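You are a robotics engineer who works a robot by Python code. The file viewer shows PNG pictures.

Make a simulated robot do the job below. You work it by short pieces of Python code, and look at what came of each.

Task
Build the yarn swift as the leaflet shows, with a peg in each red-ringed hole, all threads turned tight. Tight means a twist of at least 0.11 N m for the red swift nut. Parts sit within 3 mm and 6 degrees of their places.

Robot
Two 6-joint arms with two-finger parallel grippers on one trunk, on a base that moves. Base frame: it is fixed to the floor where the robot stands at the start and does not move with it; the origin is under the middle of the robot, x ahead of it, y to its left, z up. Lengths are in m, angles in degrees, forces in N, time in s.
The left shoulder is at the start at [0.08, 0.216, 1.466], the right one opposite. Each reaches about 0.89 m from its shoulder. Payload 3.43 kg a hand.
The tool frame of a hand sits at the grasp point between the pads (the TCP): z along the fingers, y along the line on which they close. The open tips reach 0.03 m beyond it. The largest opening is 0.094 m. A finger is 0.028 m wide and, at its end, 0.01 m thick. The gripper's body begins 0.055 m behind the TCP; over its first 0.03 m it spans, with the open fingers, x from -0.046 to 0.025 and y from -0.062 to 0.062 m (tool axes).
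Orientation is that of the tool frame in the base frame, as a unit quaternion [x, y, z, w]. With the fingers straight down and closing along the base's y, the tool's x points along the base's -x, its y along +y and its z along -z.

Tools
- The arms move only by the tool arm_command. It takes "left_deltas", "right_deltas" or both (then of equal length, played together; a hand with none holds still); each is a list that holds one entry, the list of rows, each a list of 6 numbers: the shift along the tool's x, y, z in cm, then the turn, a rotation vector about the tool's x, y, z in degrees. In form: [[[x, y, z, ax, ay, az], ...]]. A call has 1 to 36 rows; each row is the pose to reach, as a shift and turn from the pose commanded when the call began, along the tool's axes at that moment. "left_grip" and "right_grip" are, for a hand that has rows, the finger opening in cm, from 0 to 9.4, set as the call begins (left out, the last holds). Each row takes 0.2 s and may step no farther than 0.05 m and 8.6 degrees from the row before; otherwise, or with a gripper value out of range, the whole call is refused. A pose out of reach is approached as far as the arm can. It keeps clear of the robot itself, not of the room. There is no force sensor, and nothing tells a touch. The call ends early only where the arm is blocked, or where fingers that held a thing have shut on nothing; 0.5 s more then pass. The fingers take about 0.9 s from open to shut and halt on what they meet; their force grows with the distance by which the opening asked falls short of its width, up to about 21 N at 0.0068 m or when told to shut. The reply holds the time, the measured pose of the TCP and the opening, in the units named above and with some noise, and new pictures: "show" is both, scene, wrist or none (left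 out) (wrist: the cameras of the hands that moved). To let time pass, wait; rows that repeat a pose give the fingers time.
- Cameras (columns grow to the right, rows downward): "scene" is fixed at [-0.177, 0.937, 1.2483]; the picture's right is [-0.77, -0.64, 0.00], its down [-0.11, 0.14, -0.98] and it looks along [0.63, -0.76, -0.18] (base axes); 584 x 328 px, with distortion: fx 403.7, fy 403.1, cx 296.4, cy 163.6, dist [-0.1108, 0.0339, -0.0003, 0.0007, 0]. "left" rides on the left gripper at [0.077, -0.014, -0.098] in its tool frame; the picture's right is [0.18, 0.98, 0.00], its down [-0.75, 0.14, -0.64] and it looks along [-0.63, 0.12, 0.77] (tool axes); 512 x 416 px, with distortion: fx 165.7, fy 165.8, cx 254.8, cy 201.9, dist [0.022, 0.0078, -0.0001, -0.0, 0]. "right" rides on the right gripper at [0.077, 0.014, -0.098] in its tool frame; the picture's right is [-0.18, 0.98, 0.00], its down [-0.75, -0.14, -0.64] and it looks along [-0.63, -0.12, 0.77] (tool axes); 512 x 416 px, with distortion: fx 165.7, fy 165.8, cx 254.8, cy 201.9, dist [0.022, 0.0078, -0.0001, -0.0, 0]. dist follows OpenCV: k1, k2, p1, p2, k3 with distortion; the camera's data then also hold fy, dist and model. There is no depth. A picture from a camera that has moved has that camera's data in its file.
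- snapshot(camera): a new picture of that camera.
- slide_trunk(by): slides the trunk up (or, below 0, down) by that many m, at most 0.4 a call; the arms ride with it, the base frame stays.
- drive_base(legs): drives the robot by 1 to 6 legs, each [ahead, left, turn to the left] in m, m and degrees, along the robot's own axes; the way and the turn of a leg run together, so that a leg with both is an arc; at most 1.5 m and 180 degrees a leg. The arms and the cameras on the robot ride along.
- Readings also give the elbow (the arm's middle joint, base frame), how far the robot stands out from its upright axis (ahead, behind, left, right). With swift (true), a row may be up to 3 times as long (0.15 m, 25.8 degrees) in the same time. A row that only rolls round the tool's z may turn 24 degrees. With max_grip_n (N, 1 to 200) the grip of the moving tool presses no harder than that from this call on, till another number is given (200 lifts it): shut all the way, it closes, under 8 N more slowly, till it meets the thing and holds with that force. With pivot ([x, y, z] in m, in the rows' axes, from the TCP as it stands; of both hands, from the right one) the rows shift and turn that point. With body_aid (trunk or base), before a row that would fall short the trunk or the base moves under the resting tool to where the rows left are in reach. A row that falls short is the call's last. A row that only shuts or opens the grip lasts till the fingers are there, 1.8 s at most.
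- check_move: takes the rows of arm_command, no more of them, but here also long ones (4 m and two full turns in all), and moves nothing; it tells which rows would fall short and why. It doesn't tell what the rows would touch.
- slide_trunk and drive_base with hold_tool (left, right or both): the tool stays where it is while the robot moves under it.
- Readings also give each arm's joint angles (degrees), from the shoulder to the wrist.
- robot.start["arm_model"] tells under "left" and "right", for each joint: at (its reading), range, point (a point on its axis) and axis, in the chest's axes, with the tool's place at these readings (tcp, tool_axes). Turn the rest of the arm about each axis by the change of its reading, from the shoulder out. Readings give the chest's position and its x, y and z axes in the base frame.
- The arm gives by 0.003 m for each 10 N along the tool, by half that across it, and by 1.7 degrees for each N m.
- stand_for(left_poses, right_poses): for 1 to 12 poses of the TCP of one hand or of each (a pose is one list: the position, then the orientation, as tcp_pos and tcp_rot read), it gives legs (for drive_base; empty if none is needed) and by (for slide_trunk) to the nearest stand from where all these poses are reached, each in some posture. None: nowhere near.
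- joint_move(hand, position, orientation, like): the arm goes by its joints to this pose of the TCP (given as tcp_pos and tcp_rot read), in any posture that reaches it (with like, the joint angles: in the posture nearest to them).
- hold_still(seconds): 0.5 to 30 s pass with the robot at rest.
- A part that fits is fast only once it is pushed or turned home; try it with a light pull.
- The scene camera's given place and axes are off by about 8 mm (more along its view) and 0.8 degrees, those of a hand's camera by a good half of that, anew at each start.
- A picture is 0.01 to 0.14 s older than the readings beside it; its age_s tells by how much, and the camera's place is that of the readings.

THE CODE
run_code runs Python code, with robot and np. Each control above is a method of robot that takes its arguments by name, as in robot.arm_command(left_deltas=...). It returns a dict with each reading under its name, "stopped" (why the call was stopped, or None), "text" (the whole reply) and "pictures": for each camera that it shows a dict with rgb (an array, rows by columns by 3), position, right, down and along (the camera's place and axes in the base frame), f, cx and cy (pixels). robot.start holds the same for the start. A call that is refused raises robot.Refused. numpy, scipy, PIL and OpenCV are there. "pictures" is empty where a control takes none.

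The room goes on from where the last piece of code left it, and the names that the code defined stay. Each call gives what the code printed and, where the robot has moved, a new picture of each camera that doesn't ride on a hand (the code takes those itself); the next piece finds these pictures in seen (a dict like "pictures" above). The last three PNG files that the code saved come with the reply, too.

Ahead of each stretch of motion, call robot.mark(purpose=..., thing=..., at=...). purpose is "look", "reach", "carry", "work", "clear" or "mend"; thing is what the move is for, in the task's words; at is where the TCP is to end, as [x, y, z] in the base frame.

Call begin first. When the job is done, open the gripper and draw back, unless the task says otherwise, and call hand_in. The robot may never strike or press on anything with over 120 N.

Request:
begin()

```text
The code runs in /workdir/runs/start0.
time: 0.0
left_tcp_pos: [0.6192, 0.1535, 1.0785]
left_tcp_rot: [0.0, 1.0, 0.0, 0.0]
left_gripper_width: 0.0938
left_joint angles: [-6.7, 34.8, 0.0, 79.0, 0.0, -113.8, 6.6]
left_elbow: [0.3172, 0.1836, 1.1914]
right_tcp_pos: [0.3915, -0.3406, 0.9991]
right_tcp_rot: [0.0, 1.0, 0.0, 0.0]
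right_gripper_width: 0.0943
right_joint angles: [21.6, -1.0, 0.0, 116.2, 0.0, -115.2, -21.6]
right_elbow: [0.1094, -0.2265, 1.1033]
trunk travel left (down, up): [-0.797, 0.043]
robot x, y, heading: [-0.0012, 0.0048, -0.1]
stands out: [0.666, 0.332, 0.304, 0.401]
chest position: [0.0005, 0.001, 1.4655]
chest axes: [[1.0, 0.0, -0.0002], [0.0, 1.0, 0.0], [0.0002, 0.0, 1.0]]
at 0 s; pictures: scene
```

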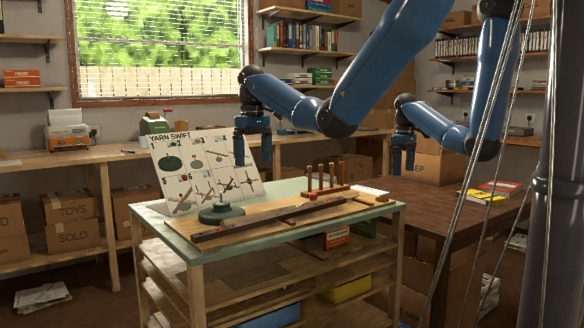

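```python
from PIL import Image
import cv2
print(robot.start.keys())
print(robot.start['text'])
print(robot.start['arm_model'])
def save(p,name,s=2,crop=None):
    im=Image.fromarray(p['rgb'] if isinstance(p,dict) else p)
    if crop: im=im.crop(crop)
    im=im.resize((int(im.width*s),int(im.height*s)),Image.LANCZOS); im.save(name)
S={}
for c in ['scene','left','right']:
    r=robot.snapshot(camera=c); S[c]=r['pictures'][c]
    print({k:v for k,v in S[c].items() if k!='rgb'})
save(S['scene'],'s.png',4,(120,100,420,290)); save(S['left'],'l.png',2.5); save(S['right'],'r.png',2.5)
```

```text
dict_keys(['stopped', 'text', 'time', 'left_tcp_pos', 'left_tcp_rot', 'left_gripper_width', 'left_joint angles', 'left_elbow', 'right_tcp_pos', 'right_tcp_rot', 'right_gripper_width', 'right_joint angles', 'right_elbow', 'trunk travel left (down, up)', 'robot x, y, heading', 'stands out', 'chest position', 'chest axes', 'pictures', 'arm_model'])
time: 0.0
left_tcp_pos: [0.6192, 0.1535, 1.0785]
left_tcp_rot: [0.0, 1.0, 0.0, 0.0]
left_gripper_width: 0.0938
left_joint angles: [-6.7, 34.8, 0.0, 79.0, 0.0, -113.8, 6.6]
left_elbow: [0.3172, 0.1836, 1.1914]
right_tcp_pos: [0.3915, -0.3406, 0.9991]
right_tcp_rot: [0.0, 1.0, 0.0, 0.0]
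right_gripper_width: 0.0943
right_joint angles: [21.6, -1.0, 0.0, 116.2, 0.0, -115.2, -21.6]
right_elbow: [0.1094, -0.2265, 1.1033]
trunk travel left (down, up): [-0.797, 0.043]
robot x, y, heading: [-0.0012, 0.0048, -0.1]
stands out: [0.666, 0.332, 0.304, 0.401]
chest position: [0.0005, 0.001, 1.4655]
chest axes: [[1.0, 0.0, -0.0002], [0.0, 1.0, 0.0], [0.0002, 0.0, 1.0]]
{'left': {'at': [-6.65, 34.84, 0.0, 78.97, 0.0, -113.82, 6.65], 'range': [[-107.0, 107.0], [-66.0, 124.0], [0.0, 0.0], [2.0, 147.0], [-164.0, 164.0], [-115.0, 115.0], [-172.0, 172.0]], 'point': [[0.0796, 0.2157, 0.1021], [0.0797, 0.2157, 0.0002], [0.1414, 0.2085, -0.089], [0.3156, 0.1882, -0.276], [0.4228, 0.1757, -0.2688], [0.619, 0.1528, -0.1816], [0.619, 0.1528, -0.2516]], 'axis': [[-0.0002, 0.0, 1.0], [-0.1158, -0.9933, 0.0], [0.0, 0.0, 0.0], [-0.1158, -0.9933, 0.0], [-0.9086, 0.106, -0.4041], [-0.1158, -0.9933, -0.0001], [-0.0003, 0.0, 1.0]], 'slides': [False, False, False, False, False, False, False], 'tcp': [0.619, 0.1528, -0.3866], 'tool_axes': [[-1.0, 0.0001, -0.0003], [0.0001, 1.0, 0.0], [0.0003, 0.0, -1.0]]}, 'right': {'at': [21.63, -0.95, 0.0, 116.17, 0.0, -115.16, -21.62], 'range': [[-107.0, 107.0], [-66.0, 124.0], [0.0, 0.0], [2.0, 147.0], [-164.0, 164.0], [-115.0, 115.0], [-172.0, 172.0]], 'point': [[0.0796, -0.2156, 0.1021], [0.0797, -0.2156, 0.0002], [0.078, -0.2149, -0.1085], [0.1085, -0.227, -0.3628], [0.2086, -0.2667, -0.3529], [0.3902, -0.3387, -0.2609], [0.3903, -0.3387, -0.3309]], 'axis': [[0.0002, 0.0, -1.0], [-0.3686, -0.9296, -0.0001], [0.0, 0.0, 0.0], [-0.3686, -0.9296, -0.0001], [0.8409, -0.3334, 0.4263], [-0.3686, -0.9296, 0.0], [0.0011, -0.0004, -1.0]], 'slides': [False, False, False, False, False, False, False], 'tcp': [0.3905, -0.3388, -0.4659], 'tool_axes': [[-1.0, 0.0001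, -0.0011], [0.0001, 1.0, -0.0004], [0.0011, -0.0004, -1.0]]}}
{'position': array([-0.177 ,  0.937 ,  1.2483]), 'right': array([-0.7709, -0.637 ,  0.    ]), 'down': array([-0.1145,  0.1386, -0.9837]), 'along': array([ 0.6266, -0.7583, -0.1797]), 'f': 403.7, 'cx': 296.4, 'cy': 163.6, 'fy': 403.1, 'dist': array([-0.1108,  0.0339, -0.0003,  0.0007,  0.    ]), 'model': 'radial', 'age_s': 0.043}
{'position': array([0.5421, 0.1373, 1.1774]), 'right': array([-0.1839,  0.9829, -0.    ]), 'down': array([0.7534, 0.1409, 0.6423]), 'along': array([ 0.6313,  0.1181, -0.7665]), 'f': 165.7, 'cx': 254.8, 'cy': 201.9, 'fy': 165.8, 'dist': array([ 0.022 ,  0.0078, -0.0001, -0.    ,  0.    ]), 'model': 'radial', 'age_s': 0.026}
{'position': array([ 0.3135, -0.323 ,  1.0976]), 'right': array([ 1.853e-01,  9.827e-01, -9.000e-04]), 'down': array([ 0.7531, -0.1414,  0.6425]), 'along': array([ 0.6313, -0.1198, -0.7663]), 'f': 165.7, 'cx': 254.8, 'cy': 201.9, 'fy': 165.8, 'dist': array([ 0.022 ,  0.0078, -0.0001, -0.    ,  0.    ]), 'model': 'radial', 'age_s': 0.02}
at 0 s; pictures: s.png, l.png, r.png
```

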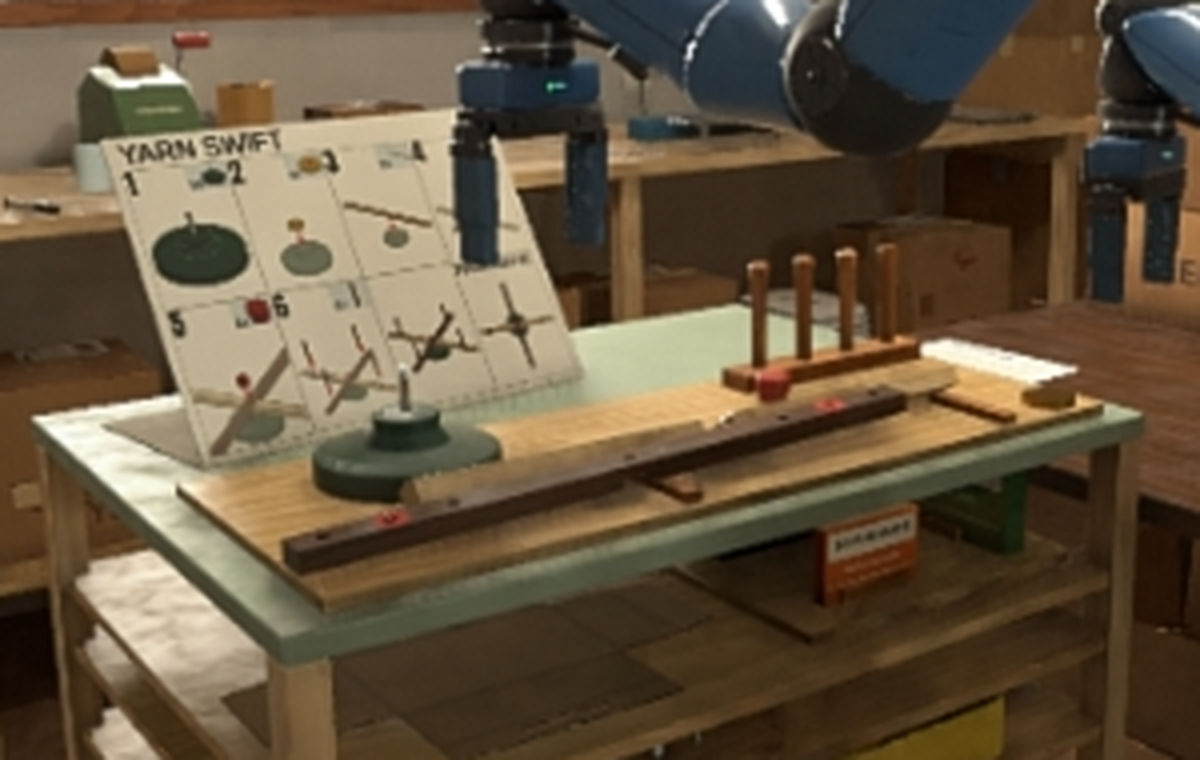

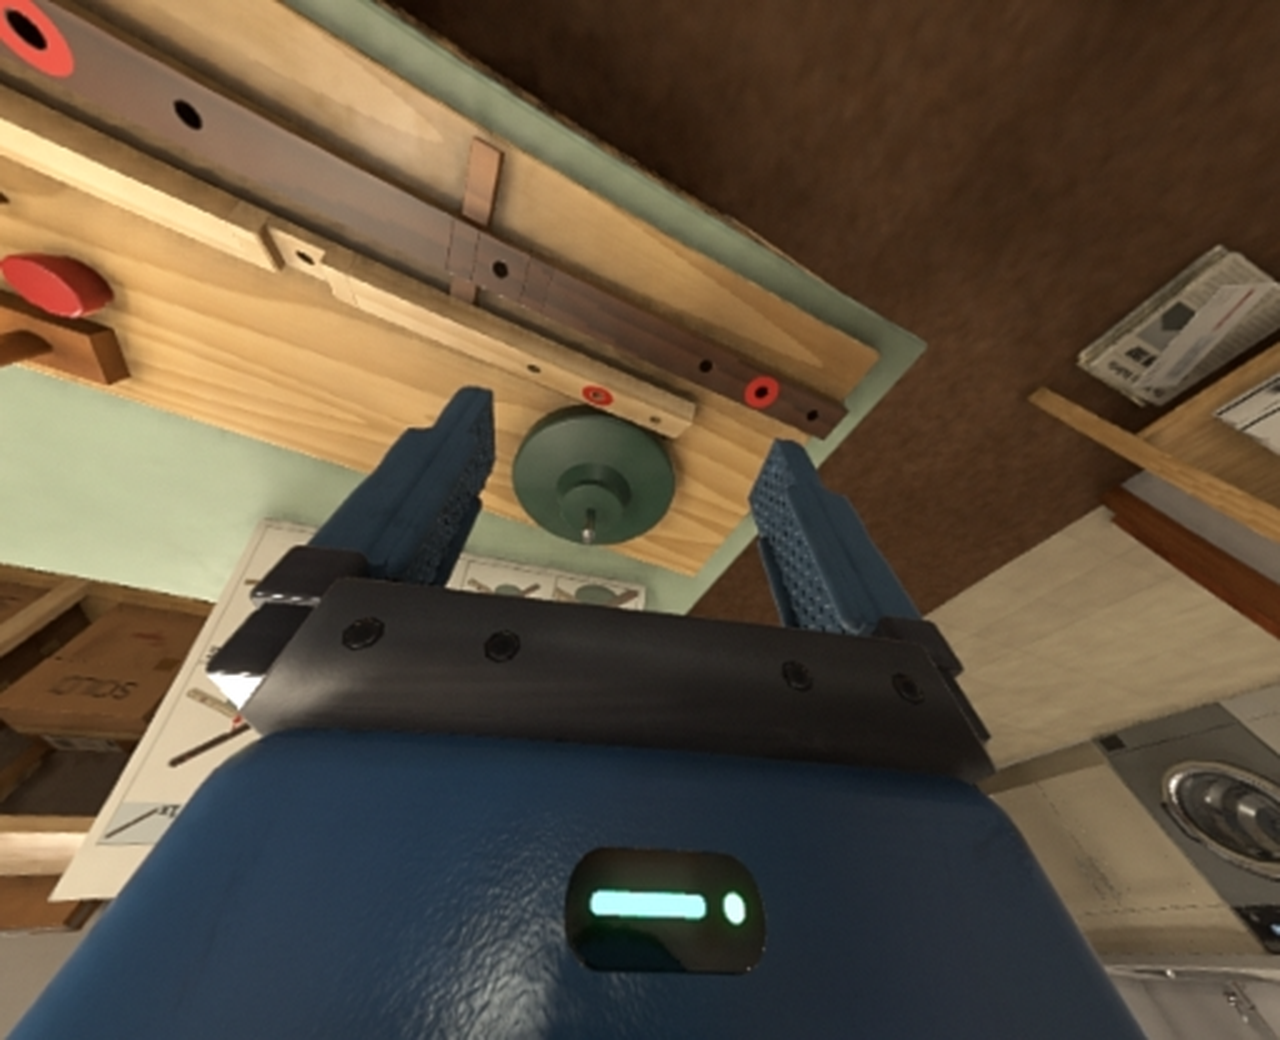

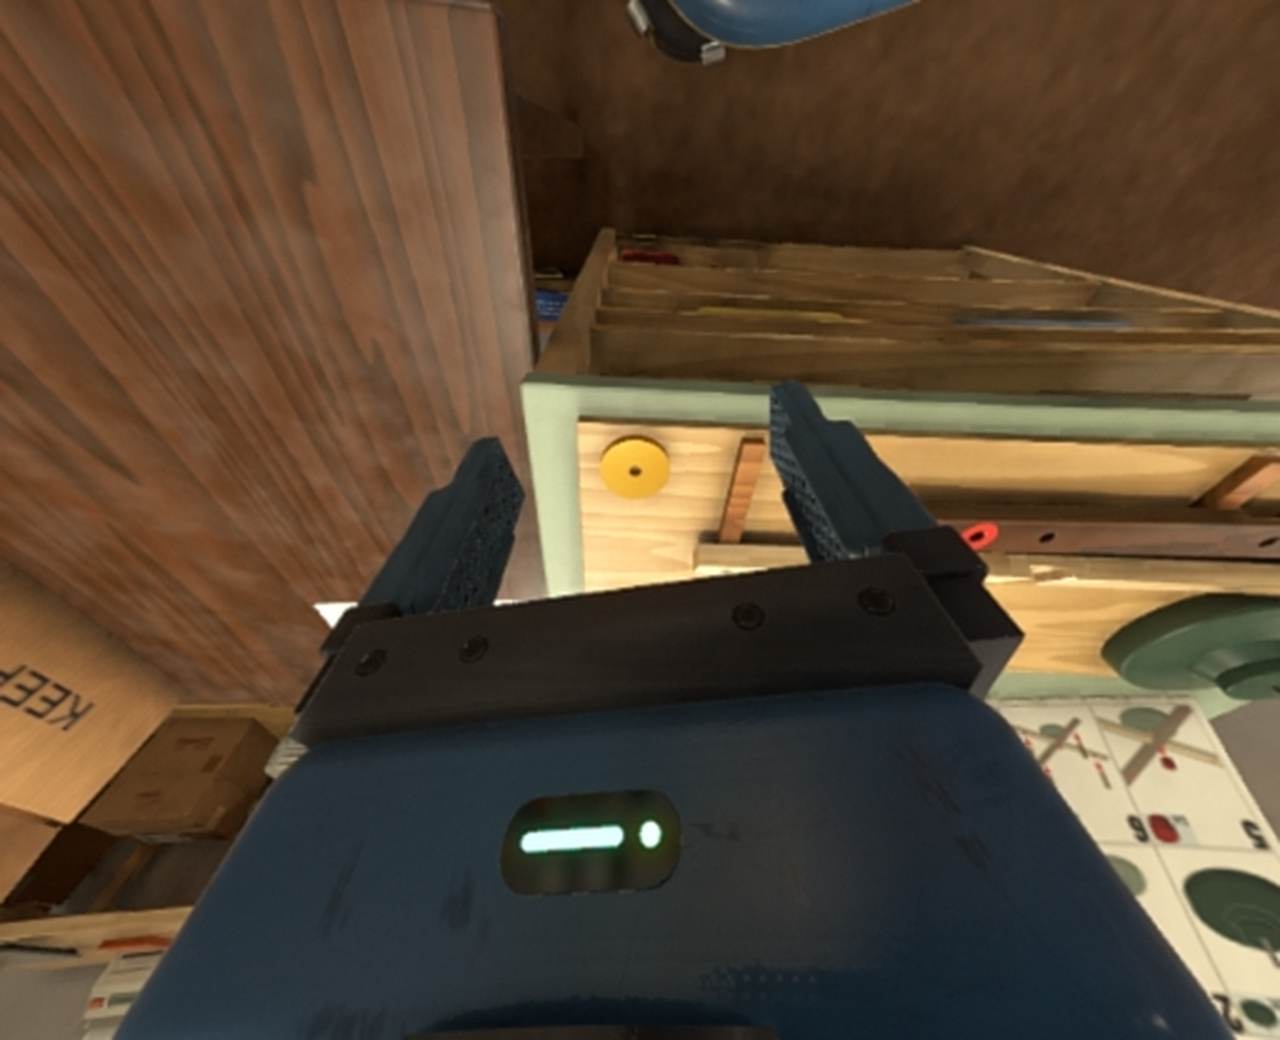

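```python
from scipy.spatial.transform import Rotation as Rot
from scipy.optimize import least_squares
np.set_printoptions(precision=4,suppress=True,linewidth=160)
def snap(c,n=4):
    acc=[];ps=[]
    for i in range(n):
        r=robot.snapshot(camera=c); p=r['pictures'][c]; acc.append(p['rgb'].astype(float)); ps.append(p)
    p=dict(ps[-1]); p['rgb']=np.clip(np.mean(acc,0)+.5,0,255).astype(np.uint8)
    for k in ['position','right','down','along']: p[k]=np.mean([q[k] for q in ps],0)
    p['r']={k:v for k,v in r.items() if k!='pictures'}
    return p
def K(p): return np.array([[p['f'],0,p['cx']],[0,p['fy'],p['cy']],[0,0,1.]])
def Rc(p):
    M=np.array([p['right'],p['down'],p['along']]).T
    u,s,vt=np.linalg.svd(M); return u@vt
def ray(p,uv):
    x=cv2.undistortPointsIter(np.array([[uv]],float),K(p),np.array(p['dist'],float),None,None,(cv2.TERM_CRITERIA_COUNT|cv2.TERM_CRITERIA_EPS,100,1e-9))[0,0]
    d=Rc(p)@np.array([x[0],x[1],1.]); return np.array(p['position']),d/np.linalg.norm(d)
def proj(p,P):
    P=np.atleast_2d(np.array(P,float)); Q=(P-p['position'])@Rc(p)
    uv,_=cv2.projectPoints(Q,np.zeros(3),np.zeros(3),K(p),np.array(p['dist'],float)); return uv[:,0]
def onz(p,uv,z):
    o,d=ray(p,uv); return o+d*(z-o[2])/d[2]
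def tri(obs):
    A=np.zeros((3,3));b=np.zeros(3);rs=[]
    for p,uv in obs:
        o,d=ray(p,uv); M=np.eye(3)-np.outer(d,d); A+=M;b+=M@o; rs.append((o,M))
    X=np.linalg.solve(A,b); return X,[round(float(np.linalg.norm(M@(X-o))),4) for o,M in rs]
from PIL import ImageDraw
def zoom(p,name,crop,s=6,pts=None,step=10,gain=1.0):
    a=p['rgb'] if isinstance(p,dict) else p
    if gain!=1: a=(255*(a/255.)**(1/gain)).astype(np.uint8)
    im=Image.fromarray(a).crop(crop); im=im.resize((int(im.width*s),int(im.height*s)),Image.BICUBIC)
    d=ImageDraw.Draw(im)
    for x in range((crop[0]//step+1)*step,crop[2],step):
        X=(x-crop[0]+.5)*s; d.line([(X,0),(X,8)],fill=(0,255,255)); d.text((X+2,8),str(x),fill=(0,255,255))
        for y in range((crop[1]//step+1)*step,crop[3],step):
            Y=(y-crop[1]+.5)*s; d.point([(X,Y),(X+1,Y),(X,Y+1),(X+1,Y+1)],fill=(0,255,255))
    for y in range((crop[1]//step+1)*step,crop[3],step):
        Y=(y-crop[1]+.5)*s; d.line([(0,Y),(8,Y)],fill=(0,255,255)); d.text((10,Y-5),str(y),fill=(0,255,255))
    if pts is not None:
        for u,v in pts:
            X=(u-crop[0]+.5)*s;Y=(v-crop[1]+.5)*s; d.ellipse([X-1.5,Y-1.5,X+1.5,Y+1.5],fill=(255,0,255))
    im.save(name)
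S0={c:snap(c,6) for c in ['scene','left','right']}
print(S0['right']['r'])
zoom(S0['scene'],'a.png',(140,120,275,225),9,step=1000,gain=1.2)
zoom(S0['scene'],'b.png',(280,150,410,235),10,gain=1.3)
zoom(S0['scene'],'c.png',(180,180,310,260),10,gain=1.3)
```

```text
{'stopped': None, 'text': 'taken', 'taken': ''}
at 0 s; pictures: a.png, b.png, c.png
```

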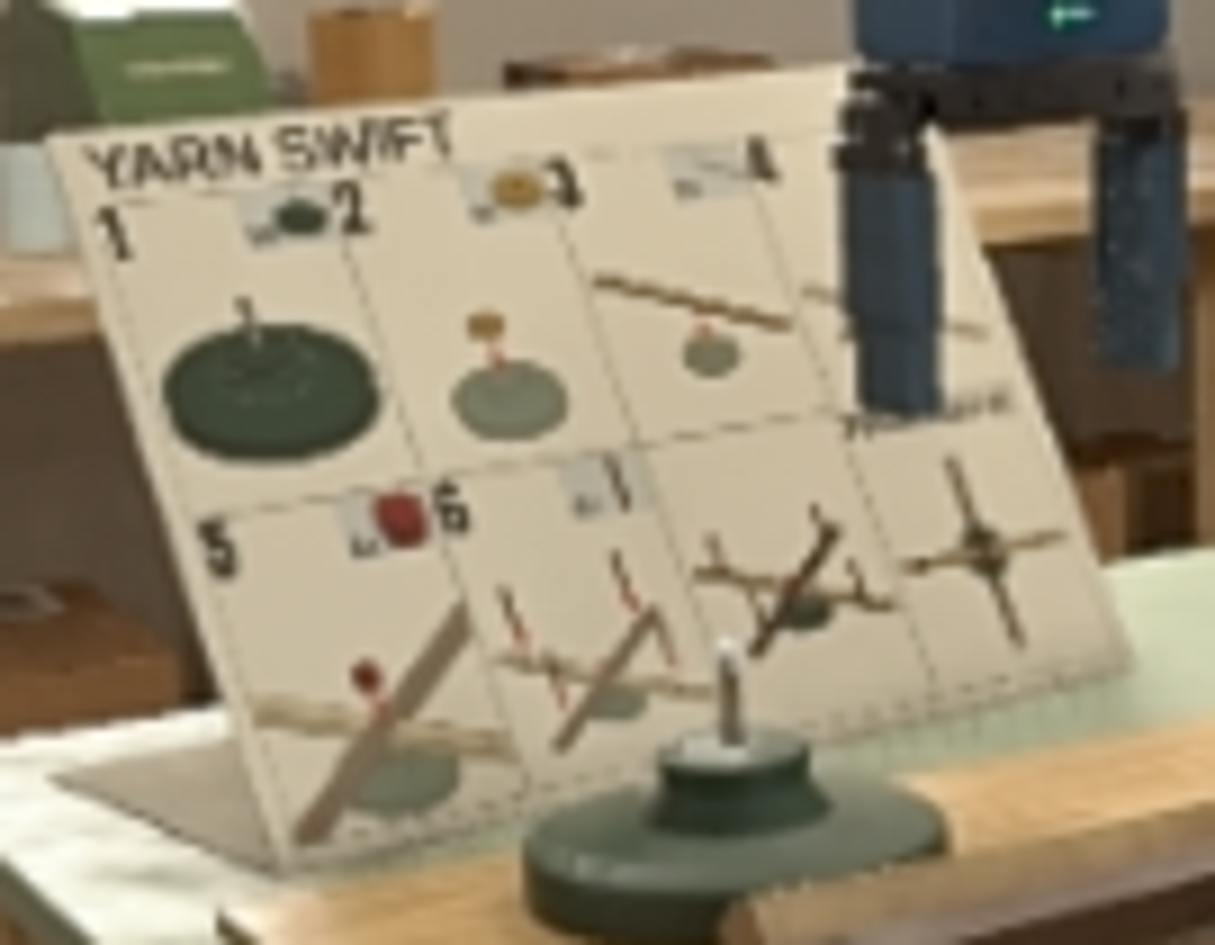

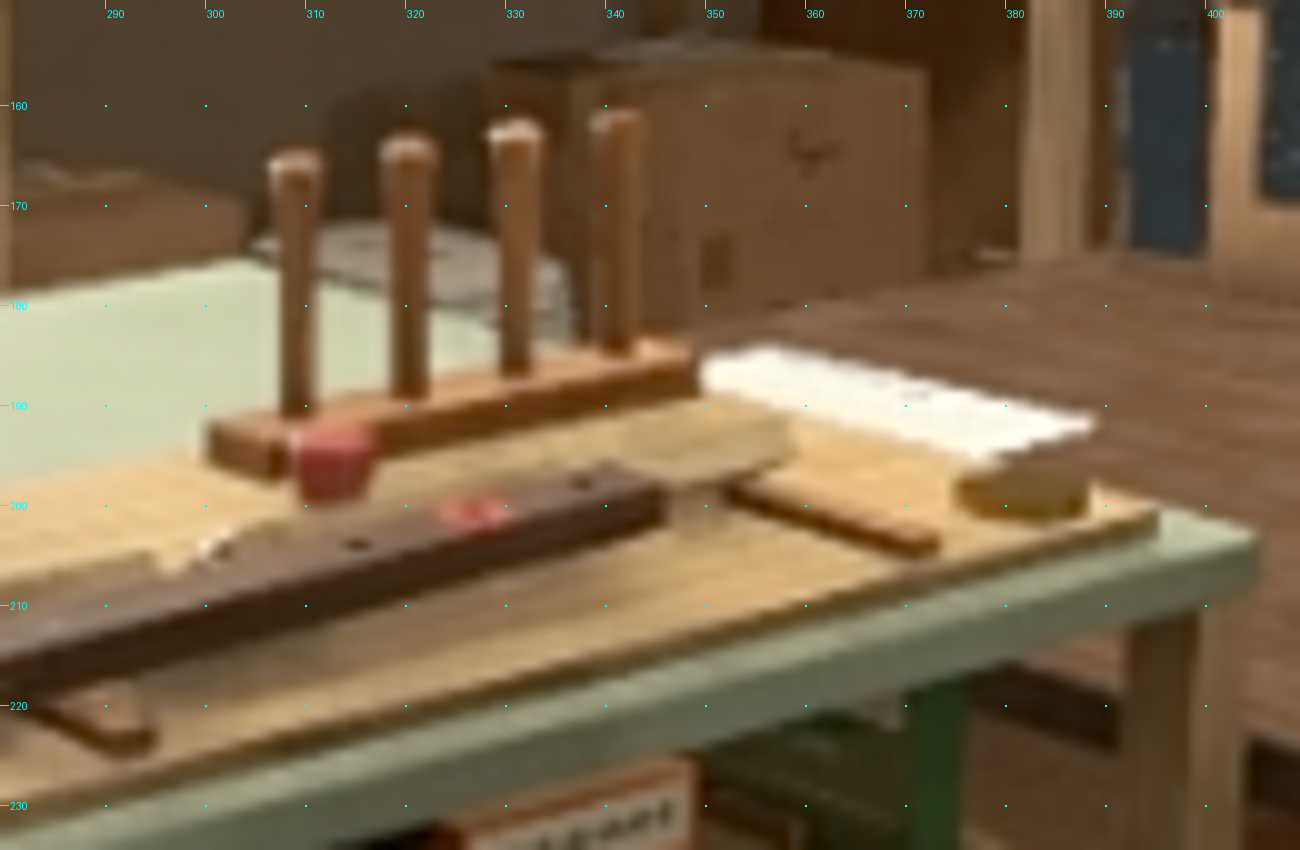

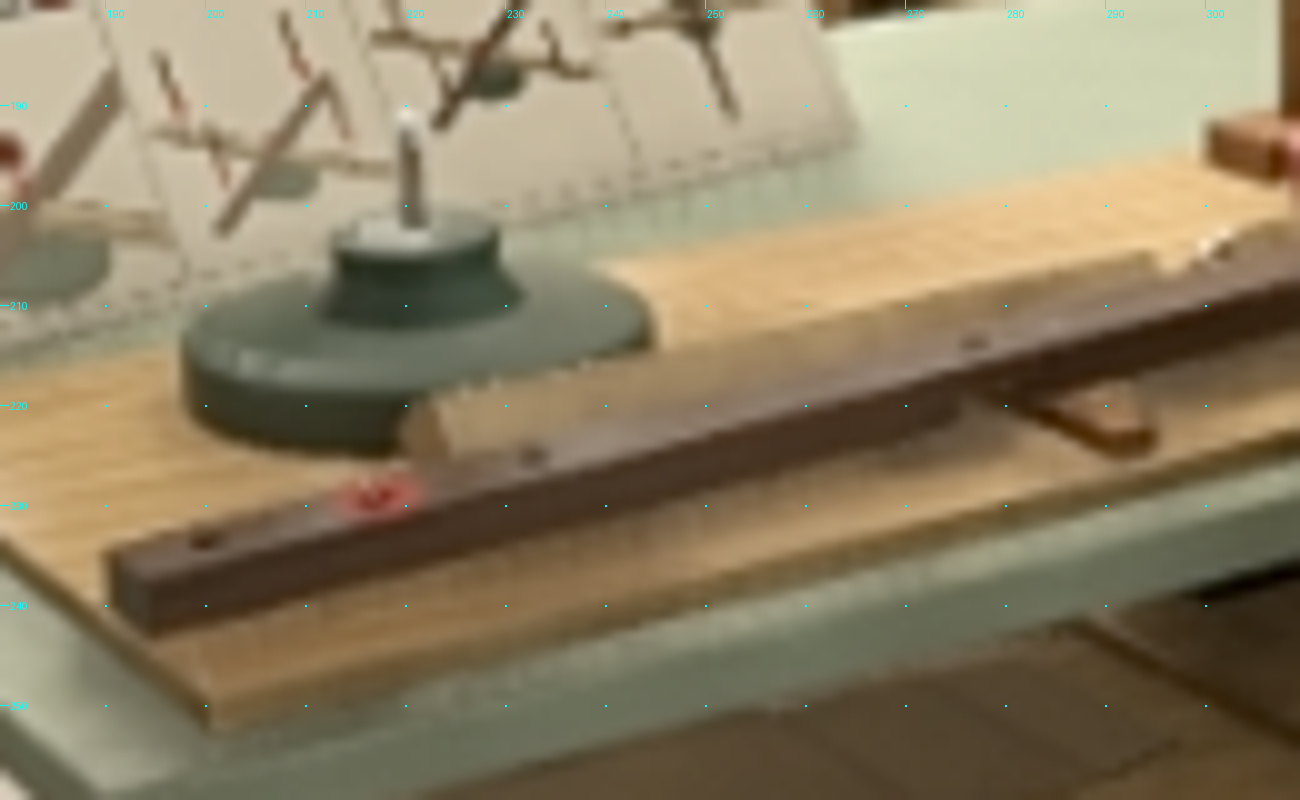

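```python
zoom(S0['left'],'a.png',(190,100,380,240),7,gain=1.1)
zoom(S0['left'],'b.png',(0,0,220,170),6,gain=1.0)
zoom(S0['right'],'c.png',(200,140,512,300),4.5,gain=1.0)
```

```text
at 0 s; pictures: a.png, b.png, c.png
```

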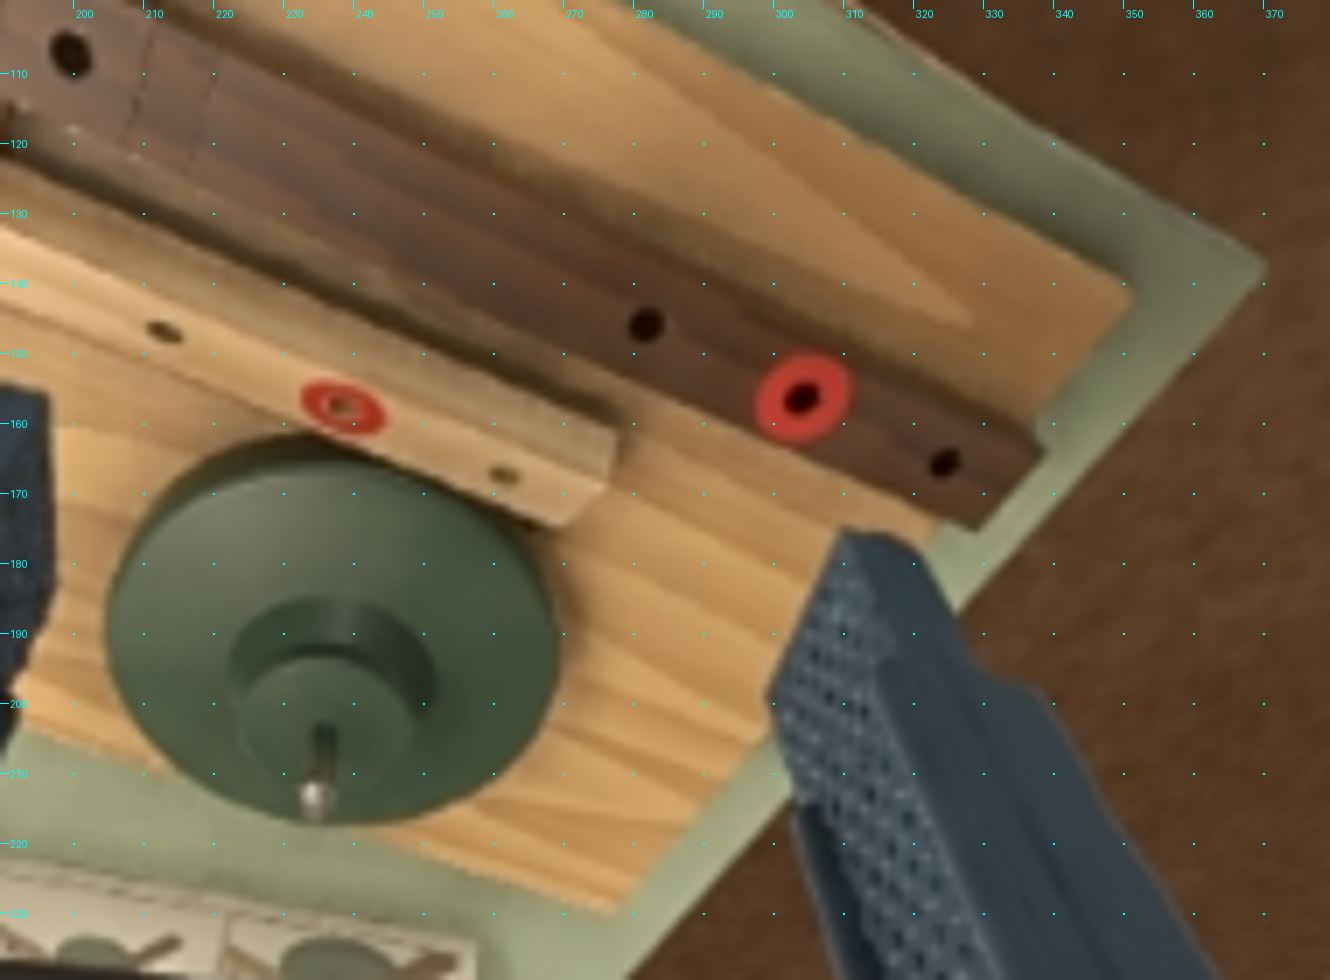

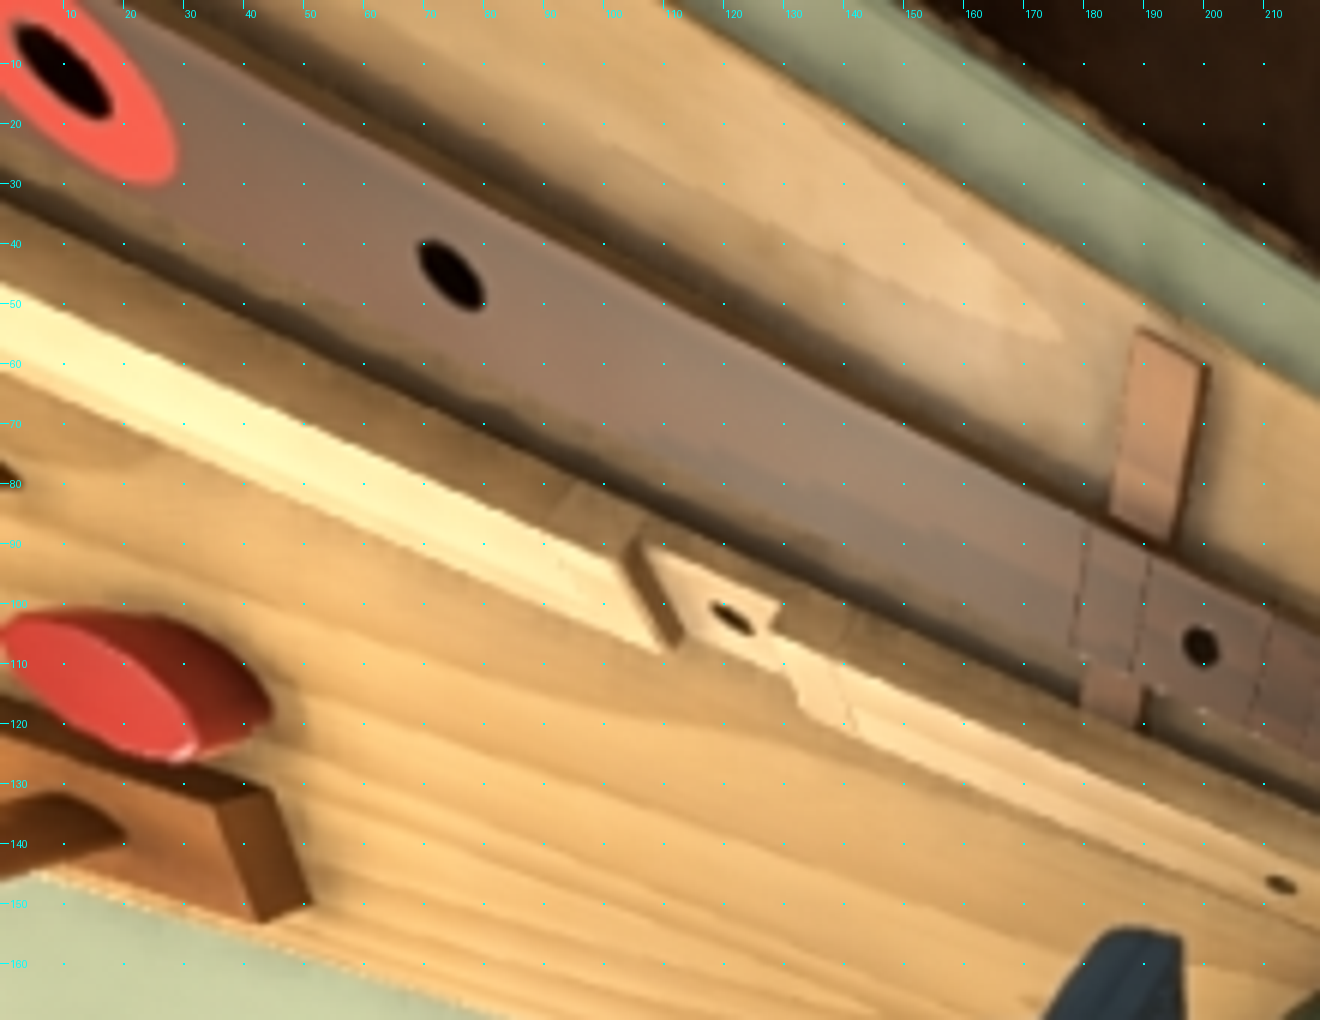

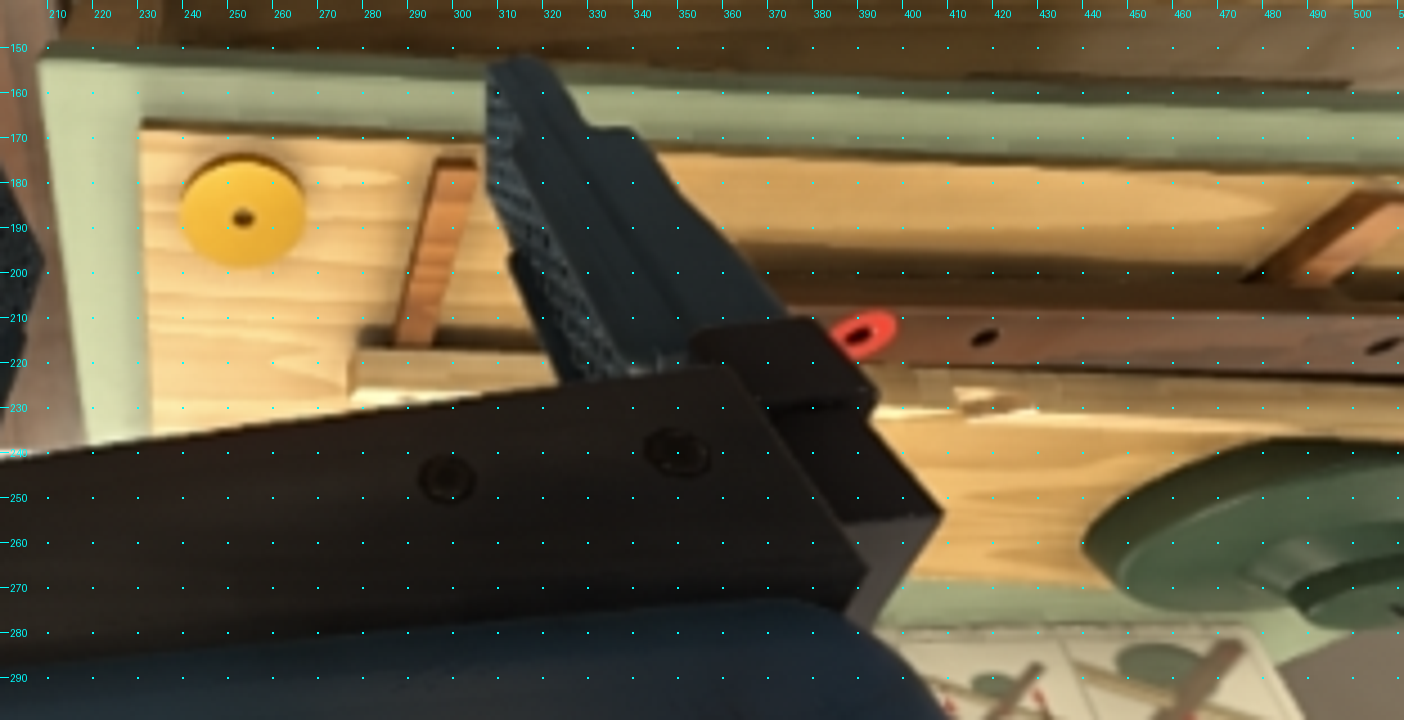

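```python
s,l,r=S0['scene'],S0['left'],S0['right']
F={'d_outL':[(s,(200,233.5)),(l,(324.3,165.6))],
'd_redL':[(s,(217.3,228.9)),(l,(304,156.3))],
'd_inL':[(s,(233,225)),(l,(281.7,146))],
'd_c':[(s,(277,213.7)),(l,(199.5,107.2)),(r,(506.5,216.3))],
'd_inR':[(s,(315.2,203.8)),(l,(74.5,45.2)),(r,(418.3,214.5))],
'd_redR':[(s,(326.7,200.6)),(l,(10,11.3)),(r,(390.3,213.8))],
'sp_top':[(s,(220,190.7)),(l,(234.5,213.5))],
'sp_bot':[(s,(221,202)),(l,(236,204))],
'wash':[(s,(381.7,197)),(r,(253.5,187.8))],
'nut':[(s,(312.6,193)),(l,(16,114))],
'board_nearL':[(s,(200.5,249.5)),(l,(351.3,141.7))],
'board_nearR':[(s,(395.3,200.3)),(r,(230.7,168))],
'table_nearR':[(s,(405.3,203)),(r,(208,152.3))],
'slatL':[(s,(292,223.3)),(l,(199.5,61))],
'pale_endL_top':[(s,(222.5,219)),(l,(275.8,169.3))],
'pale_endL_low':[(s,(224.8,225.3)),(l,(277.5,161))],
}
for k,o in F.items():
    print(k,*tri(o), tri(o[1:]) if len(o)==3 else '')
```

```text
d_outL [0.6775 0.3093 0.867 ] [0.0019, 0.0019] 
d_redL [0.6646 0.2595 0.87  ] [0.0019, 0.0019] 
d_inL [0.653  0.2108 0.8711] [0.0027, 0.0027] 
d_c [0.613  0.0659 0.8777] [0.0049, 0.0044, 0.0042] (array([0.61  , 0.0631, 0.878 ]), [0.003, 0.003])
d_inR [ 0.5764 -0.0789  0.8842] [0.0053, 0.0046, 0.0042] (array([ 0.5731, -0.082 ,  0.8846]), [0.0027, 0.0027])
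d_redR [ 0.5644 -0.1268  0.8864] [0.0057, 0.0045, 0.0046] (array([ 0.5607, -0.13  ,  0.8865]), [0.0027, 0.0027])
sp_top [0.7857 0.1424 0.9347] [0.005, 0.005] 
sp_bot [0.7873 0.1415 0.8992] [0.0022, 0.0022] 
wash [ 0.4819 -0.355   0.8625] [0.0054, 0.0054] 
nut [ 0.6832 -0.204   0.8807] [0.0051, 0.0051] 
board_nearL [0.6275 0.3481 0.847 ] [0.001, 0.001] 
board_nearR [ 0.4423 -0.3861  0.8513] [0.0048, 0.0048] 
table_nearR [ 0.415  -0.4169  0.8394] [0.0059, 0.0059] 
slatL [0.5602 0.061  0.859 ] [0.0029, 0.0029] 
pale_endL_top [0.6984 0.2109 0.8791] [0.0027, 0.0027] 
pale_endL_low [0.6872 0.2129 0.8631] [0.0023, 0.0023]
at 0 s; pictures: none, as the robot has not moved
```

```python
print('leaf BL',tri([(s,(171,216)),(l,(257.5,234))]))
print('leaf BR',tri([(s,(265.5,193.7)),(l,(105.5,207.5))]))
print('leaf TR',tri([(s,(240,126)),(l,(20,360))]))
print('table nearL',tri([(s,(191,259)),(l,(370.5,137.5))]))
print('board farL',tri([(s,(164.3,221.5)),(l,(277.5,230))]))
for uv in [(270,22),(285,24),(255,5),(300,18),(330,12),(365,1)]:
    print(uv,onz(r,uv,0.03),onz(r,uv,0.15),onz(r,uv,0.3))
for uv in [(200,3),(213,145)]:
    print('side table',onz(r,uv,0.75))
zoom(r,'a.png',(190,0,400,110),6,gain=1.8)
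zoom(r,'b.png',(390,265,512,416),7,step=1000)
zoom(s,'c.png',(0,0,584,328),2.4,step=50,gain=1.6)
a=robot.snapshot(camera='left')['pictures']['left'];b=robot.snapshot(camera='left')['pictures']['left']
print(a['position'],b['position'],a['along'],b['along'],np.std(a['rgb'].astype(float)-b['rgb']))
```

```text
leaf BL (array([0.952 , 0.2231, 0.8385]), [0.001, 0.001])
leaf BR (array([ 0.9203, -0.2014,  0.8362]), [0.0038, 0.0038])
leaf TR (array([ 1.1343, -0.2625,  1.0951]), [0.0011, 0.0011])
table nearL (array([0.6159, 0.387 , 0.8369]), [0.001, 0.001])
board farL (array([0.9118, 0.2763, 0.8437]), [0.0018, 0.0018])
(270, 22) [ 0.208  -0.2372  0.03  ] [ 0.2198 -0.2469  0.15  ] [ 0.2347 -0.2589  0.3   ]
(285, 24) [ 0.226  -0.1739  0.03  ] [ 0.2359 -0.1907  0.15  ] [ 0.2482 -0.2116  0.3   ]
(255, 5) [ 0.1519 -0.2927  0.03  ] [ 0.1701 -0.2961  0.15  ] [ 0.1928 -0.3004  0.3   ]
(300, 18) [ 0.222  -0.1103  0.03  ] [ 0.2323 -0.1342  0.15  ] [ 0.2451 -0.1641  0.3   ]
(330, 12) [0.2314 0.0121 0.03  ] [ 0.2406 -0.0255  0.15  ] [ 0.2522 -0.0726  0.3   ]
(365, 1) [0.233  0.1452 0.03  ] [0.2421 0.0926 0.15  ] [0.2534 0.0268 0.3   ]
side table [ 0.2464 -0.3851  0.75  ]
side table [ 0.429  -0.4353  0.75  ]
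[0.5421 0.1373 1.1774] [0.5421 0.1373 1.1774] [ 0.6313  0.1181 -0.7665] [ 0.6313  0.1181 -0.7665] 3.6299818477682515
at 0 s; pictures: a.png, b.png, c.png
```

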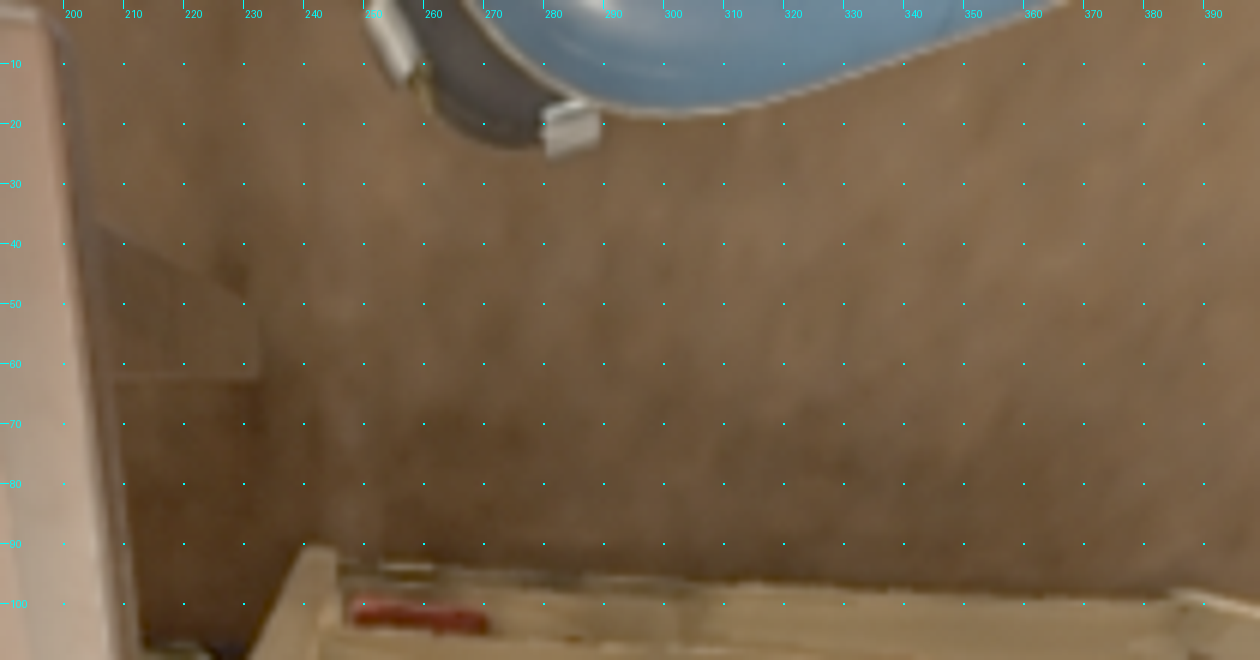

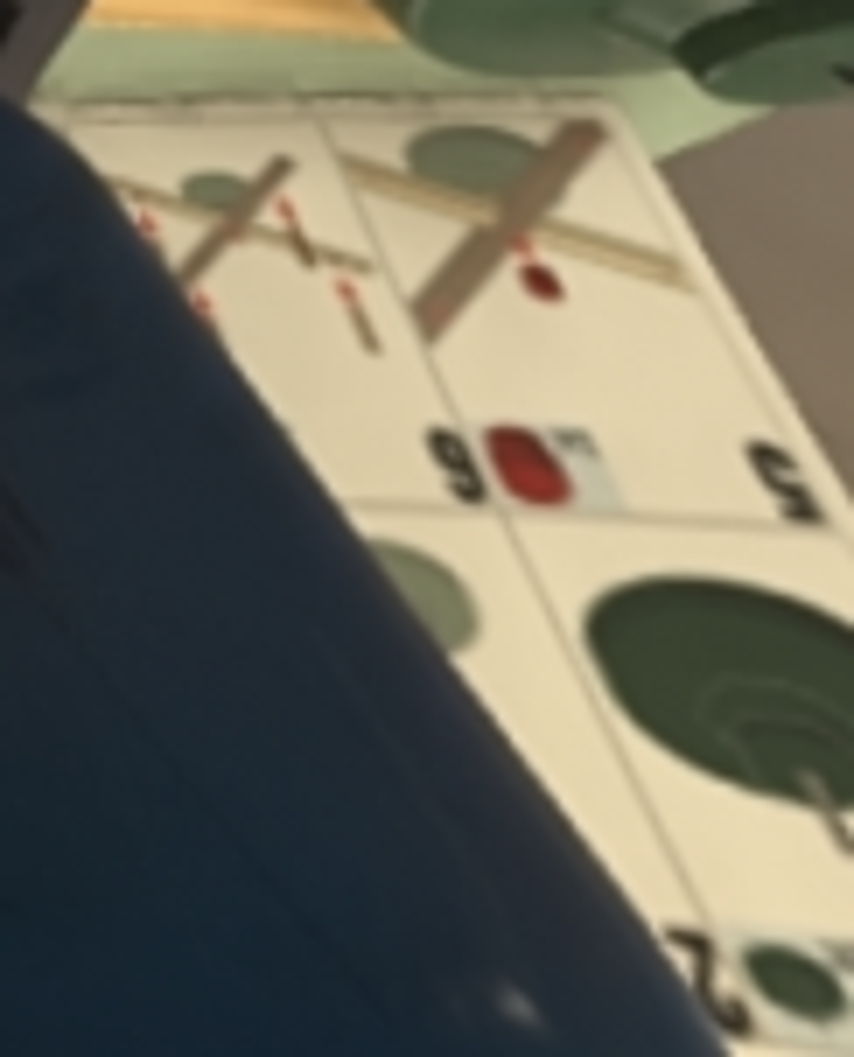

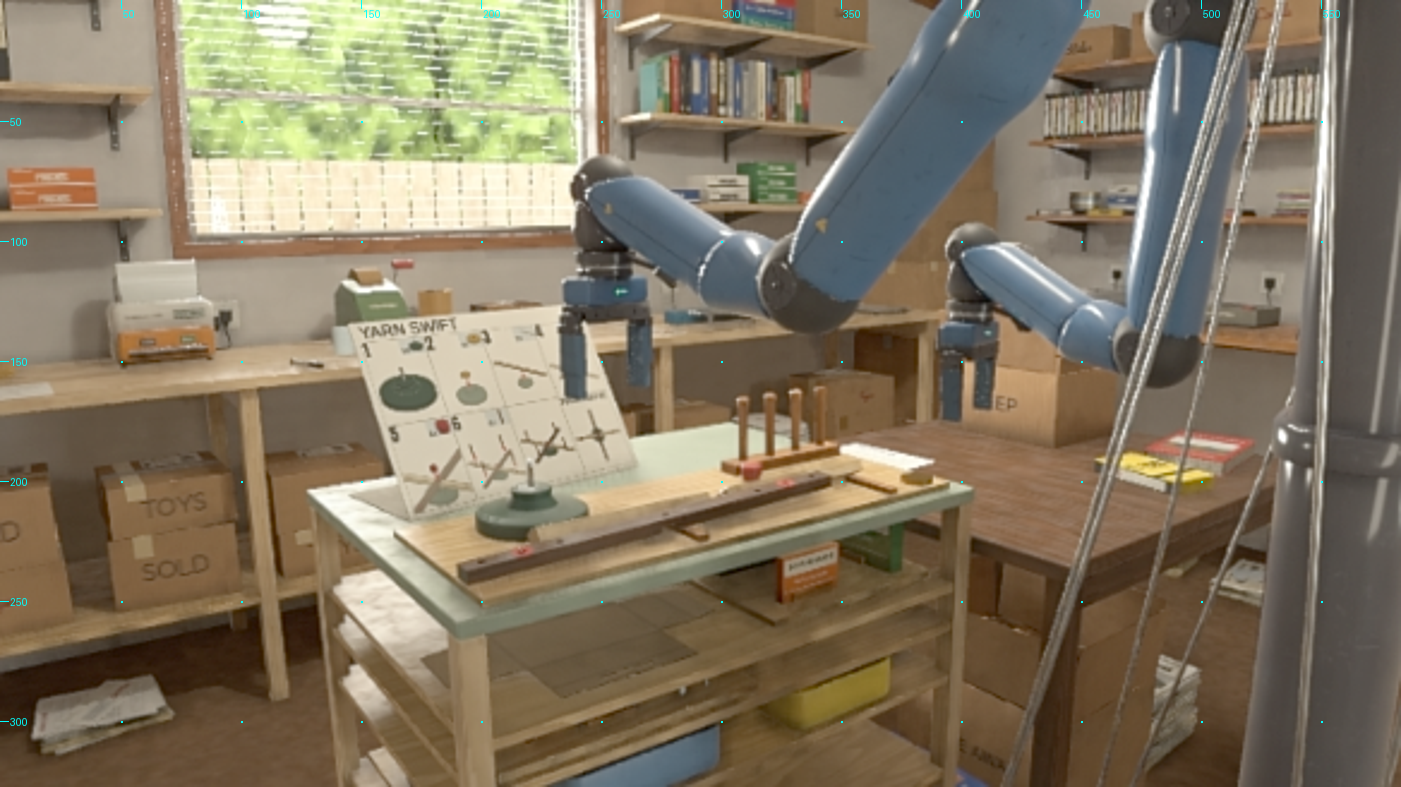

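```python
AM=robot.start['arm_model']
def fk(h,q):
    m=AM[h]; R=np.eye(3); t=np.zeros(3); pts=[]
    for i in range(7):
        a=np.array(m['axis'][i]); p=np.array(m['point'][i]); pts.append(R@p+t)
        if np.linalg.norm(a)<.5: continue
        Ri=Rot.from_rotvec(a/np.linalg.norm(a)*np.radians(q[i]-m['at'][i])).as_matrix()
        t=R@(p-Ri@p)+t; R=R@Ri
    return R@np.array(m['tcp'])+t, R@np.array(m['tool_axes']).T, pts
def Rz(a): return Rot.from_euler('z',a,degrees=True).as_matrix()
def Ry(a): return Rot.from_euler('y',a,degrees=True).as_matrix()
def Rx(a): return Rot.from_euler('x',a,degrees=True).as_matrix()
RD=np.diag([-1.,1,-1])
def ori(yaw,tilt=0,roll=0): return Rz(yaw)@Ry(-tilt)@Rx(roll)@RD   # tilt>0: fingers lean along the heading 'yaw'
def ik(h,P,R,stand,q0=None):
    x,y,th,z=stand; Rb=Rz(th); Pc=Rb.T@(np.array(P)-[x,y,z]); Rt=Rb.T@R
    m=AM[h]; idx=[0,1,3,4,5,6]; q0=np.array(m['at'] if q0 is None else q0,float)
    def f(v):
        q=q0.copy(); q[idx]=v; p,Rr,_=fk(h,q)
        return np.r_[(p-Pc)*5,Rot.from_matrix(Rr@Rt.T).as_rotvec()]
    rg=np.array(m['range'])[idx]
    so=least_squares(f,np.clip(q0[idx],rg[:,0]+1,rg[:,1]-1),bounds=(rg[:,0],rg[:,1]),x_scale=30)
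    q=q0.copy(); q[idx]=so.x; pts=fk(h,q)[2]
    return np.round(q,0), round(float(np.linalg.norm(so.fun)),3), np.round(Rb@pts[3]+[x,y,z],2)
TH=-14.0
def uv2(u,v,z=0): return Rz(TH)@np.array([u,v,z])
for k,uv in enumerate([(309,165.5),(320.3,164),(331,162.5),(341.3,161.2)]):
    b=onz(s,[(309.2,190.6),(320.3,188.8),(330.9,186.7),(341.3,184.7)][k],0.872); print(b,Rz(-TH)@b)
B=np.array([0.787,0.142,0])
for v0 in (0.2,0.28):
  st=(*uv2(0.2,v0)[:2],TH,1.466); print(st)
  T=[('wash',(0.482,-0.355,0.88),ori(-30)),('washup',(0.5,-0.33,0.97),ori(-30)),('sp',(0.787,0.142,0.98),ori(15)),('sp',(0.787,0.142,0.92),ori(15)),
   ('pale',(0.65,-0.06,0.885),ori(76,0,32)),('paleup',(0.66,-0.04,0.93),ori(76,0,20)),('dark',(0.611,0.064,0.89),ori(76)),('darkup',(0.611,0.064,0.98),ori(76)),('nut',(0.683,-0.204,0.89),ori(-20)),
   ('peg',(0.70,-0.38,0.96),ori(-40,35)),('pegup',(0.73,-0.24,1.05),ori(-25,35)),('A',(0.957,0.248,1.0),ori(22,35)),('B',(0.893,-0.028,1.0),ori(0,35)),('C',(0.617,0.036,1.0),ori(10,35)),('Cup',(0.617,0.036,1.05),ori(10,35)),('D',(0.681,0.312,1.04),ori(40,35))]
  for n,P,R in T: print(n,*ik('right',P,R,st), R[:,2])
c=robot.check_move(right_deltas=[[[0,0,0,0,0,0]]]); print(c)
```

```text
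[ 0.7336 -0.2412  0.872 ] [ 0.7701 -0.0566  0.872 ]
[ 0.7178 -0.291   0.872 ] [ 0.7669 -0.1087  0.872 ]
[ 0.7058 -0.3454  0.872 ] [ 0.7684 -0.1644  0.872 ]
[ 0.6929 -0.4002  0.872 ] [ 0.7691 -0.2207  0.872 ]
(np.float64(0.24244352437513284), np.float64(0.14567476613526575), -14.0, 1.466)
wash [ 38.  -2.   0.  95.  -0. -93. -22.] 0.0 [ 0.28 -0.1   1.1 ] [ 0.  0. -1.]
washup [  33.   -1.    0.  111.   -0. -110.  -17.] 0.0 [ 0.29 -0.1   1.1 ] [ 0.  0. -1.]
sp [-37.  37.   0.  58.   0. -94.   8.] 0.0 [0.49 0.02 1.2 ] [ 0.  0. -1.]
sp [-37.  39.   0.  42.   0. -82.   8.] 0.0 [0.5  0.02 1.21] [ 0.  0. -1.]
pale [ -14.   24.    0.   56.    8. -111.  -76.] 0.0 [ 0.45 -0.08  1.15] [-0.5142  0.1282 -0.848 ]
paleup [ -17.   17.    0.   78.    6. -114.  -71.] 0.0 [ 0.41 -0.07  1.13] [-0.3319  0.0827 -0.9397]
dark [-37.   3.   0.  92.   0. -95. -53.] 0.0 [ 0.32 -0.06  1.11] [ 0.  0. -1.]
darkup [ -37.    4.    0.  107.    0. -111.  -53.] 0.0 [ 0.33 -0.06  1.11] [ 0.  0. -1.]
nut [  2.  12.   0.  80.   0. -92.   4.] 0.0 [ 0.38 -0.11  1.12] [ 0.  0. -1.]
peg [ 19.   8.   0.  91.  -4. -65.   8.] 0.0 [ 0.34 -0.13  1.11] [ 0.4394 -0.3687 -0.8192]
pegup [  3.   5.   0. 111.  -5. -82.   7.] 0.0 [ 0.34 -0.1   1.11] [ 0.5198 -0.2424 -0.8192]
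A [-40.  59.   0.  12.  -4. -33.   7.] 0.129 [0.56 0.06 1.31] [ 0.5318  0.2149 -0.8192]
B [-20.  26.   0.  73.  -4. -64.   7.] 0.0 [ 0.46 -0.06  1.16] [ 0.5736  0.     -0.8192]
C [-37. -15.   0. 123.  -8. -73.  13.] 0.0 [ 0.21 -0.11  1.11] [ 0.5649  0.0996 -0.8192]
Cup [-37. -13.   0. 130.  -7. -83.  11.] 0.0 [ 0.23 -0.1   1.1 ] [ 0.5649  0.0996 -0.8192]
D [-59.  17.   0.  93.  -3. -76.   4.] 0.0 [0.37 0.02 1.13] [ 0.4394  0.3687 -0.8192]
(np.float64(0.26179727602310626), np.float64(0.22329842423734547), -14.0, 1.466)
wash [ 47.   7.   0.  85.  -0. -92. -31.] 0.0 [ 0.33 -0.08  1.11] [ 0.  0. -1.]
washup [  43.    6.    0.  102.   -0. -108.  -27.] 0.0 [ 0.33 -0.07  1.11] [ 0.  0. -1.]
sp [ -30.   28.    0.   73.    0. -101.    1.] 0.0 [0.48 0.05 1.16] [ 0.  0. -1.]
sp [-30.  28.   0.  61.   0. -90.   1.] 0.0 [0.48 0.05 1.16] [ 0.  0. -1.]
pale [  -4.   21.    0.   60.    2. -113.  -86.] 0.0 [ 0.45 -0.03  1.14] [-0.5142  0.1282 -0.848 ]
paleup [  -7.   14.    0.   82.    3. -115.  -82.] 0.025 [ 0.41 -0.02  1.12] [-0.3319  0.0827 -0.9397]
dark [-26.  -4.   0.  99.   0. -95. -64.] 0.0 [ 0.3 -0.   1.1] [ 0.  0. -1.]
darkup [ -26.   -2.    0.  114.    0. -112.  -64.] 0.0 [ 0.31 -0.    1.1 ] [ 0.  0. -1.]
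nut [ 13.  14.   0.  77.  -0. -91.  -7.] 0.0 [ 0.4  -0.06  1.12] [ 0.  0. -1.]
peg [ 29.  13.   0.  84.   2. -63.  -3.] 0.0 [ 0.38 -0.09  1.12] [ 0.4394 -0.3687 -0.8192]
pegup [ 15.   7.   0. 109.   2. -81.  -3.] 0.0 [ 0.36 -0.04  1.11] [ 0.5198 -0.2424 -0.8192]
A [-34.  46.   0.  37.   1. -48.  -2.] 0.0 [0.56 0.1  1.24] [ 0.5318  0.2149 -0.8192]
B [-11.  22.   0.  79.   2. -66.  -3.] 0.0 [ 0.46 -0.01  1.14] [ 0.5736  0.     -0.8192]
C [-20. -22.   0. 128.   3. -71.  -5.] 0.0 [ 0.19 -0.01  1.12] [ 0.5649  0.0996 -0.8192]
Cup [-20. -20.   0. 135.   3. -81.  -4.] 0.0 [ 0.2  -0.01  1.11] [ 0.5649  0.0996 -0.8192]
D [-52.   7.   0. 107.   1. -79.  -1.] 0.0 [0.35 0.05 1.11] [ 0.4394  0.3687 -0.8192]
{'stopped': None, 'text': 'every row is in reach', 'every row is in reach': '', 'pictures': {}}
at 0 s; pictures: scene
```

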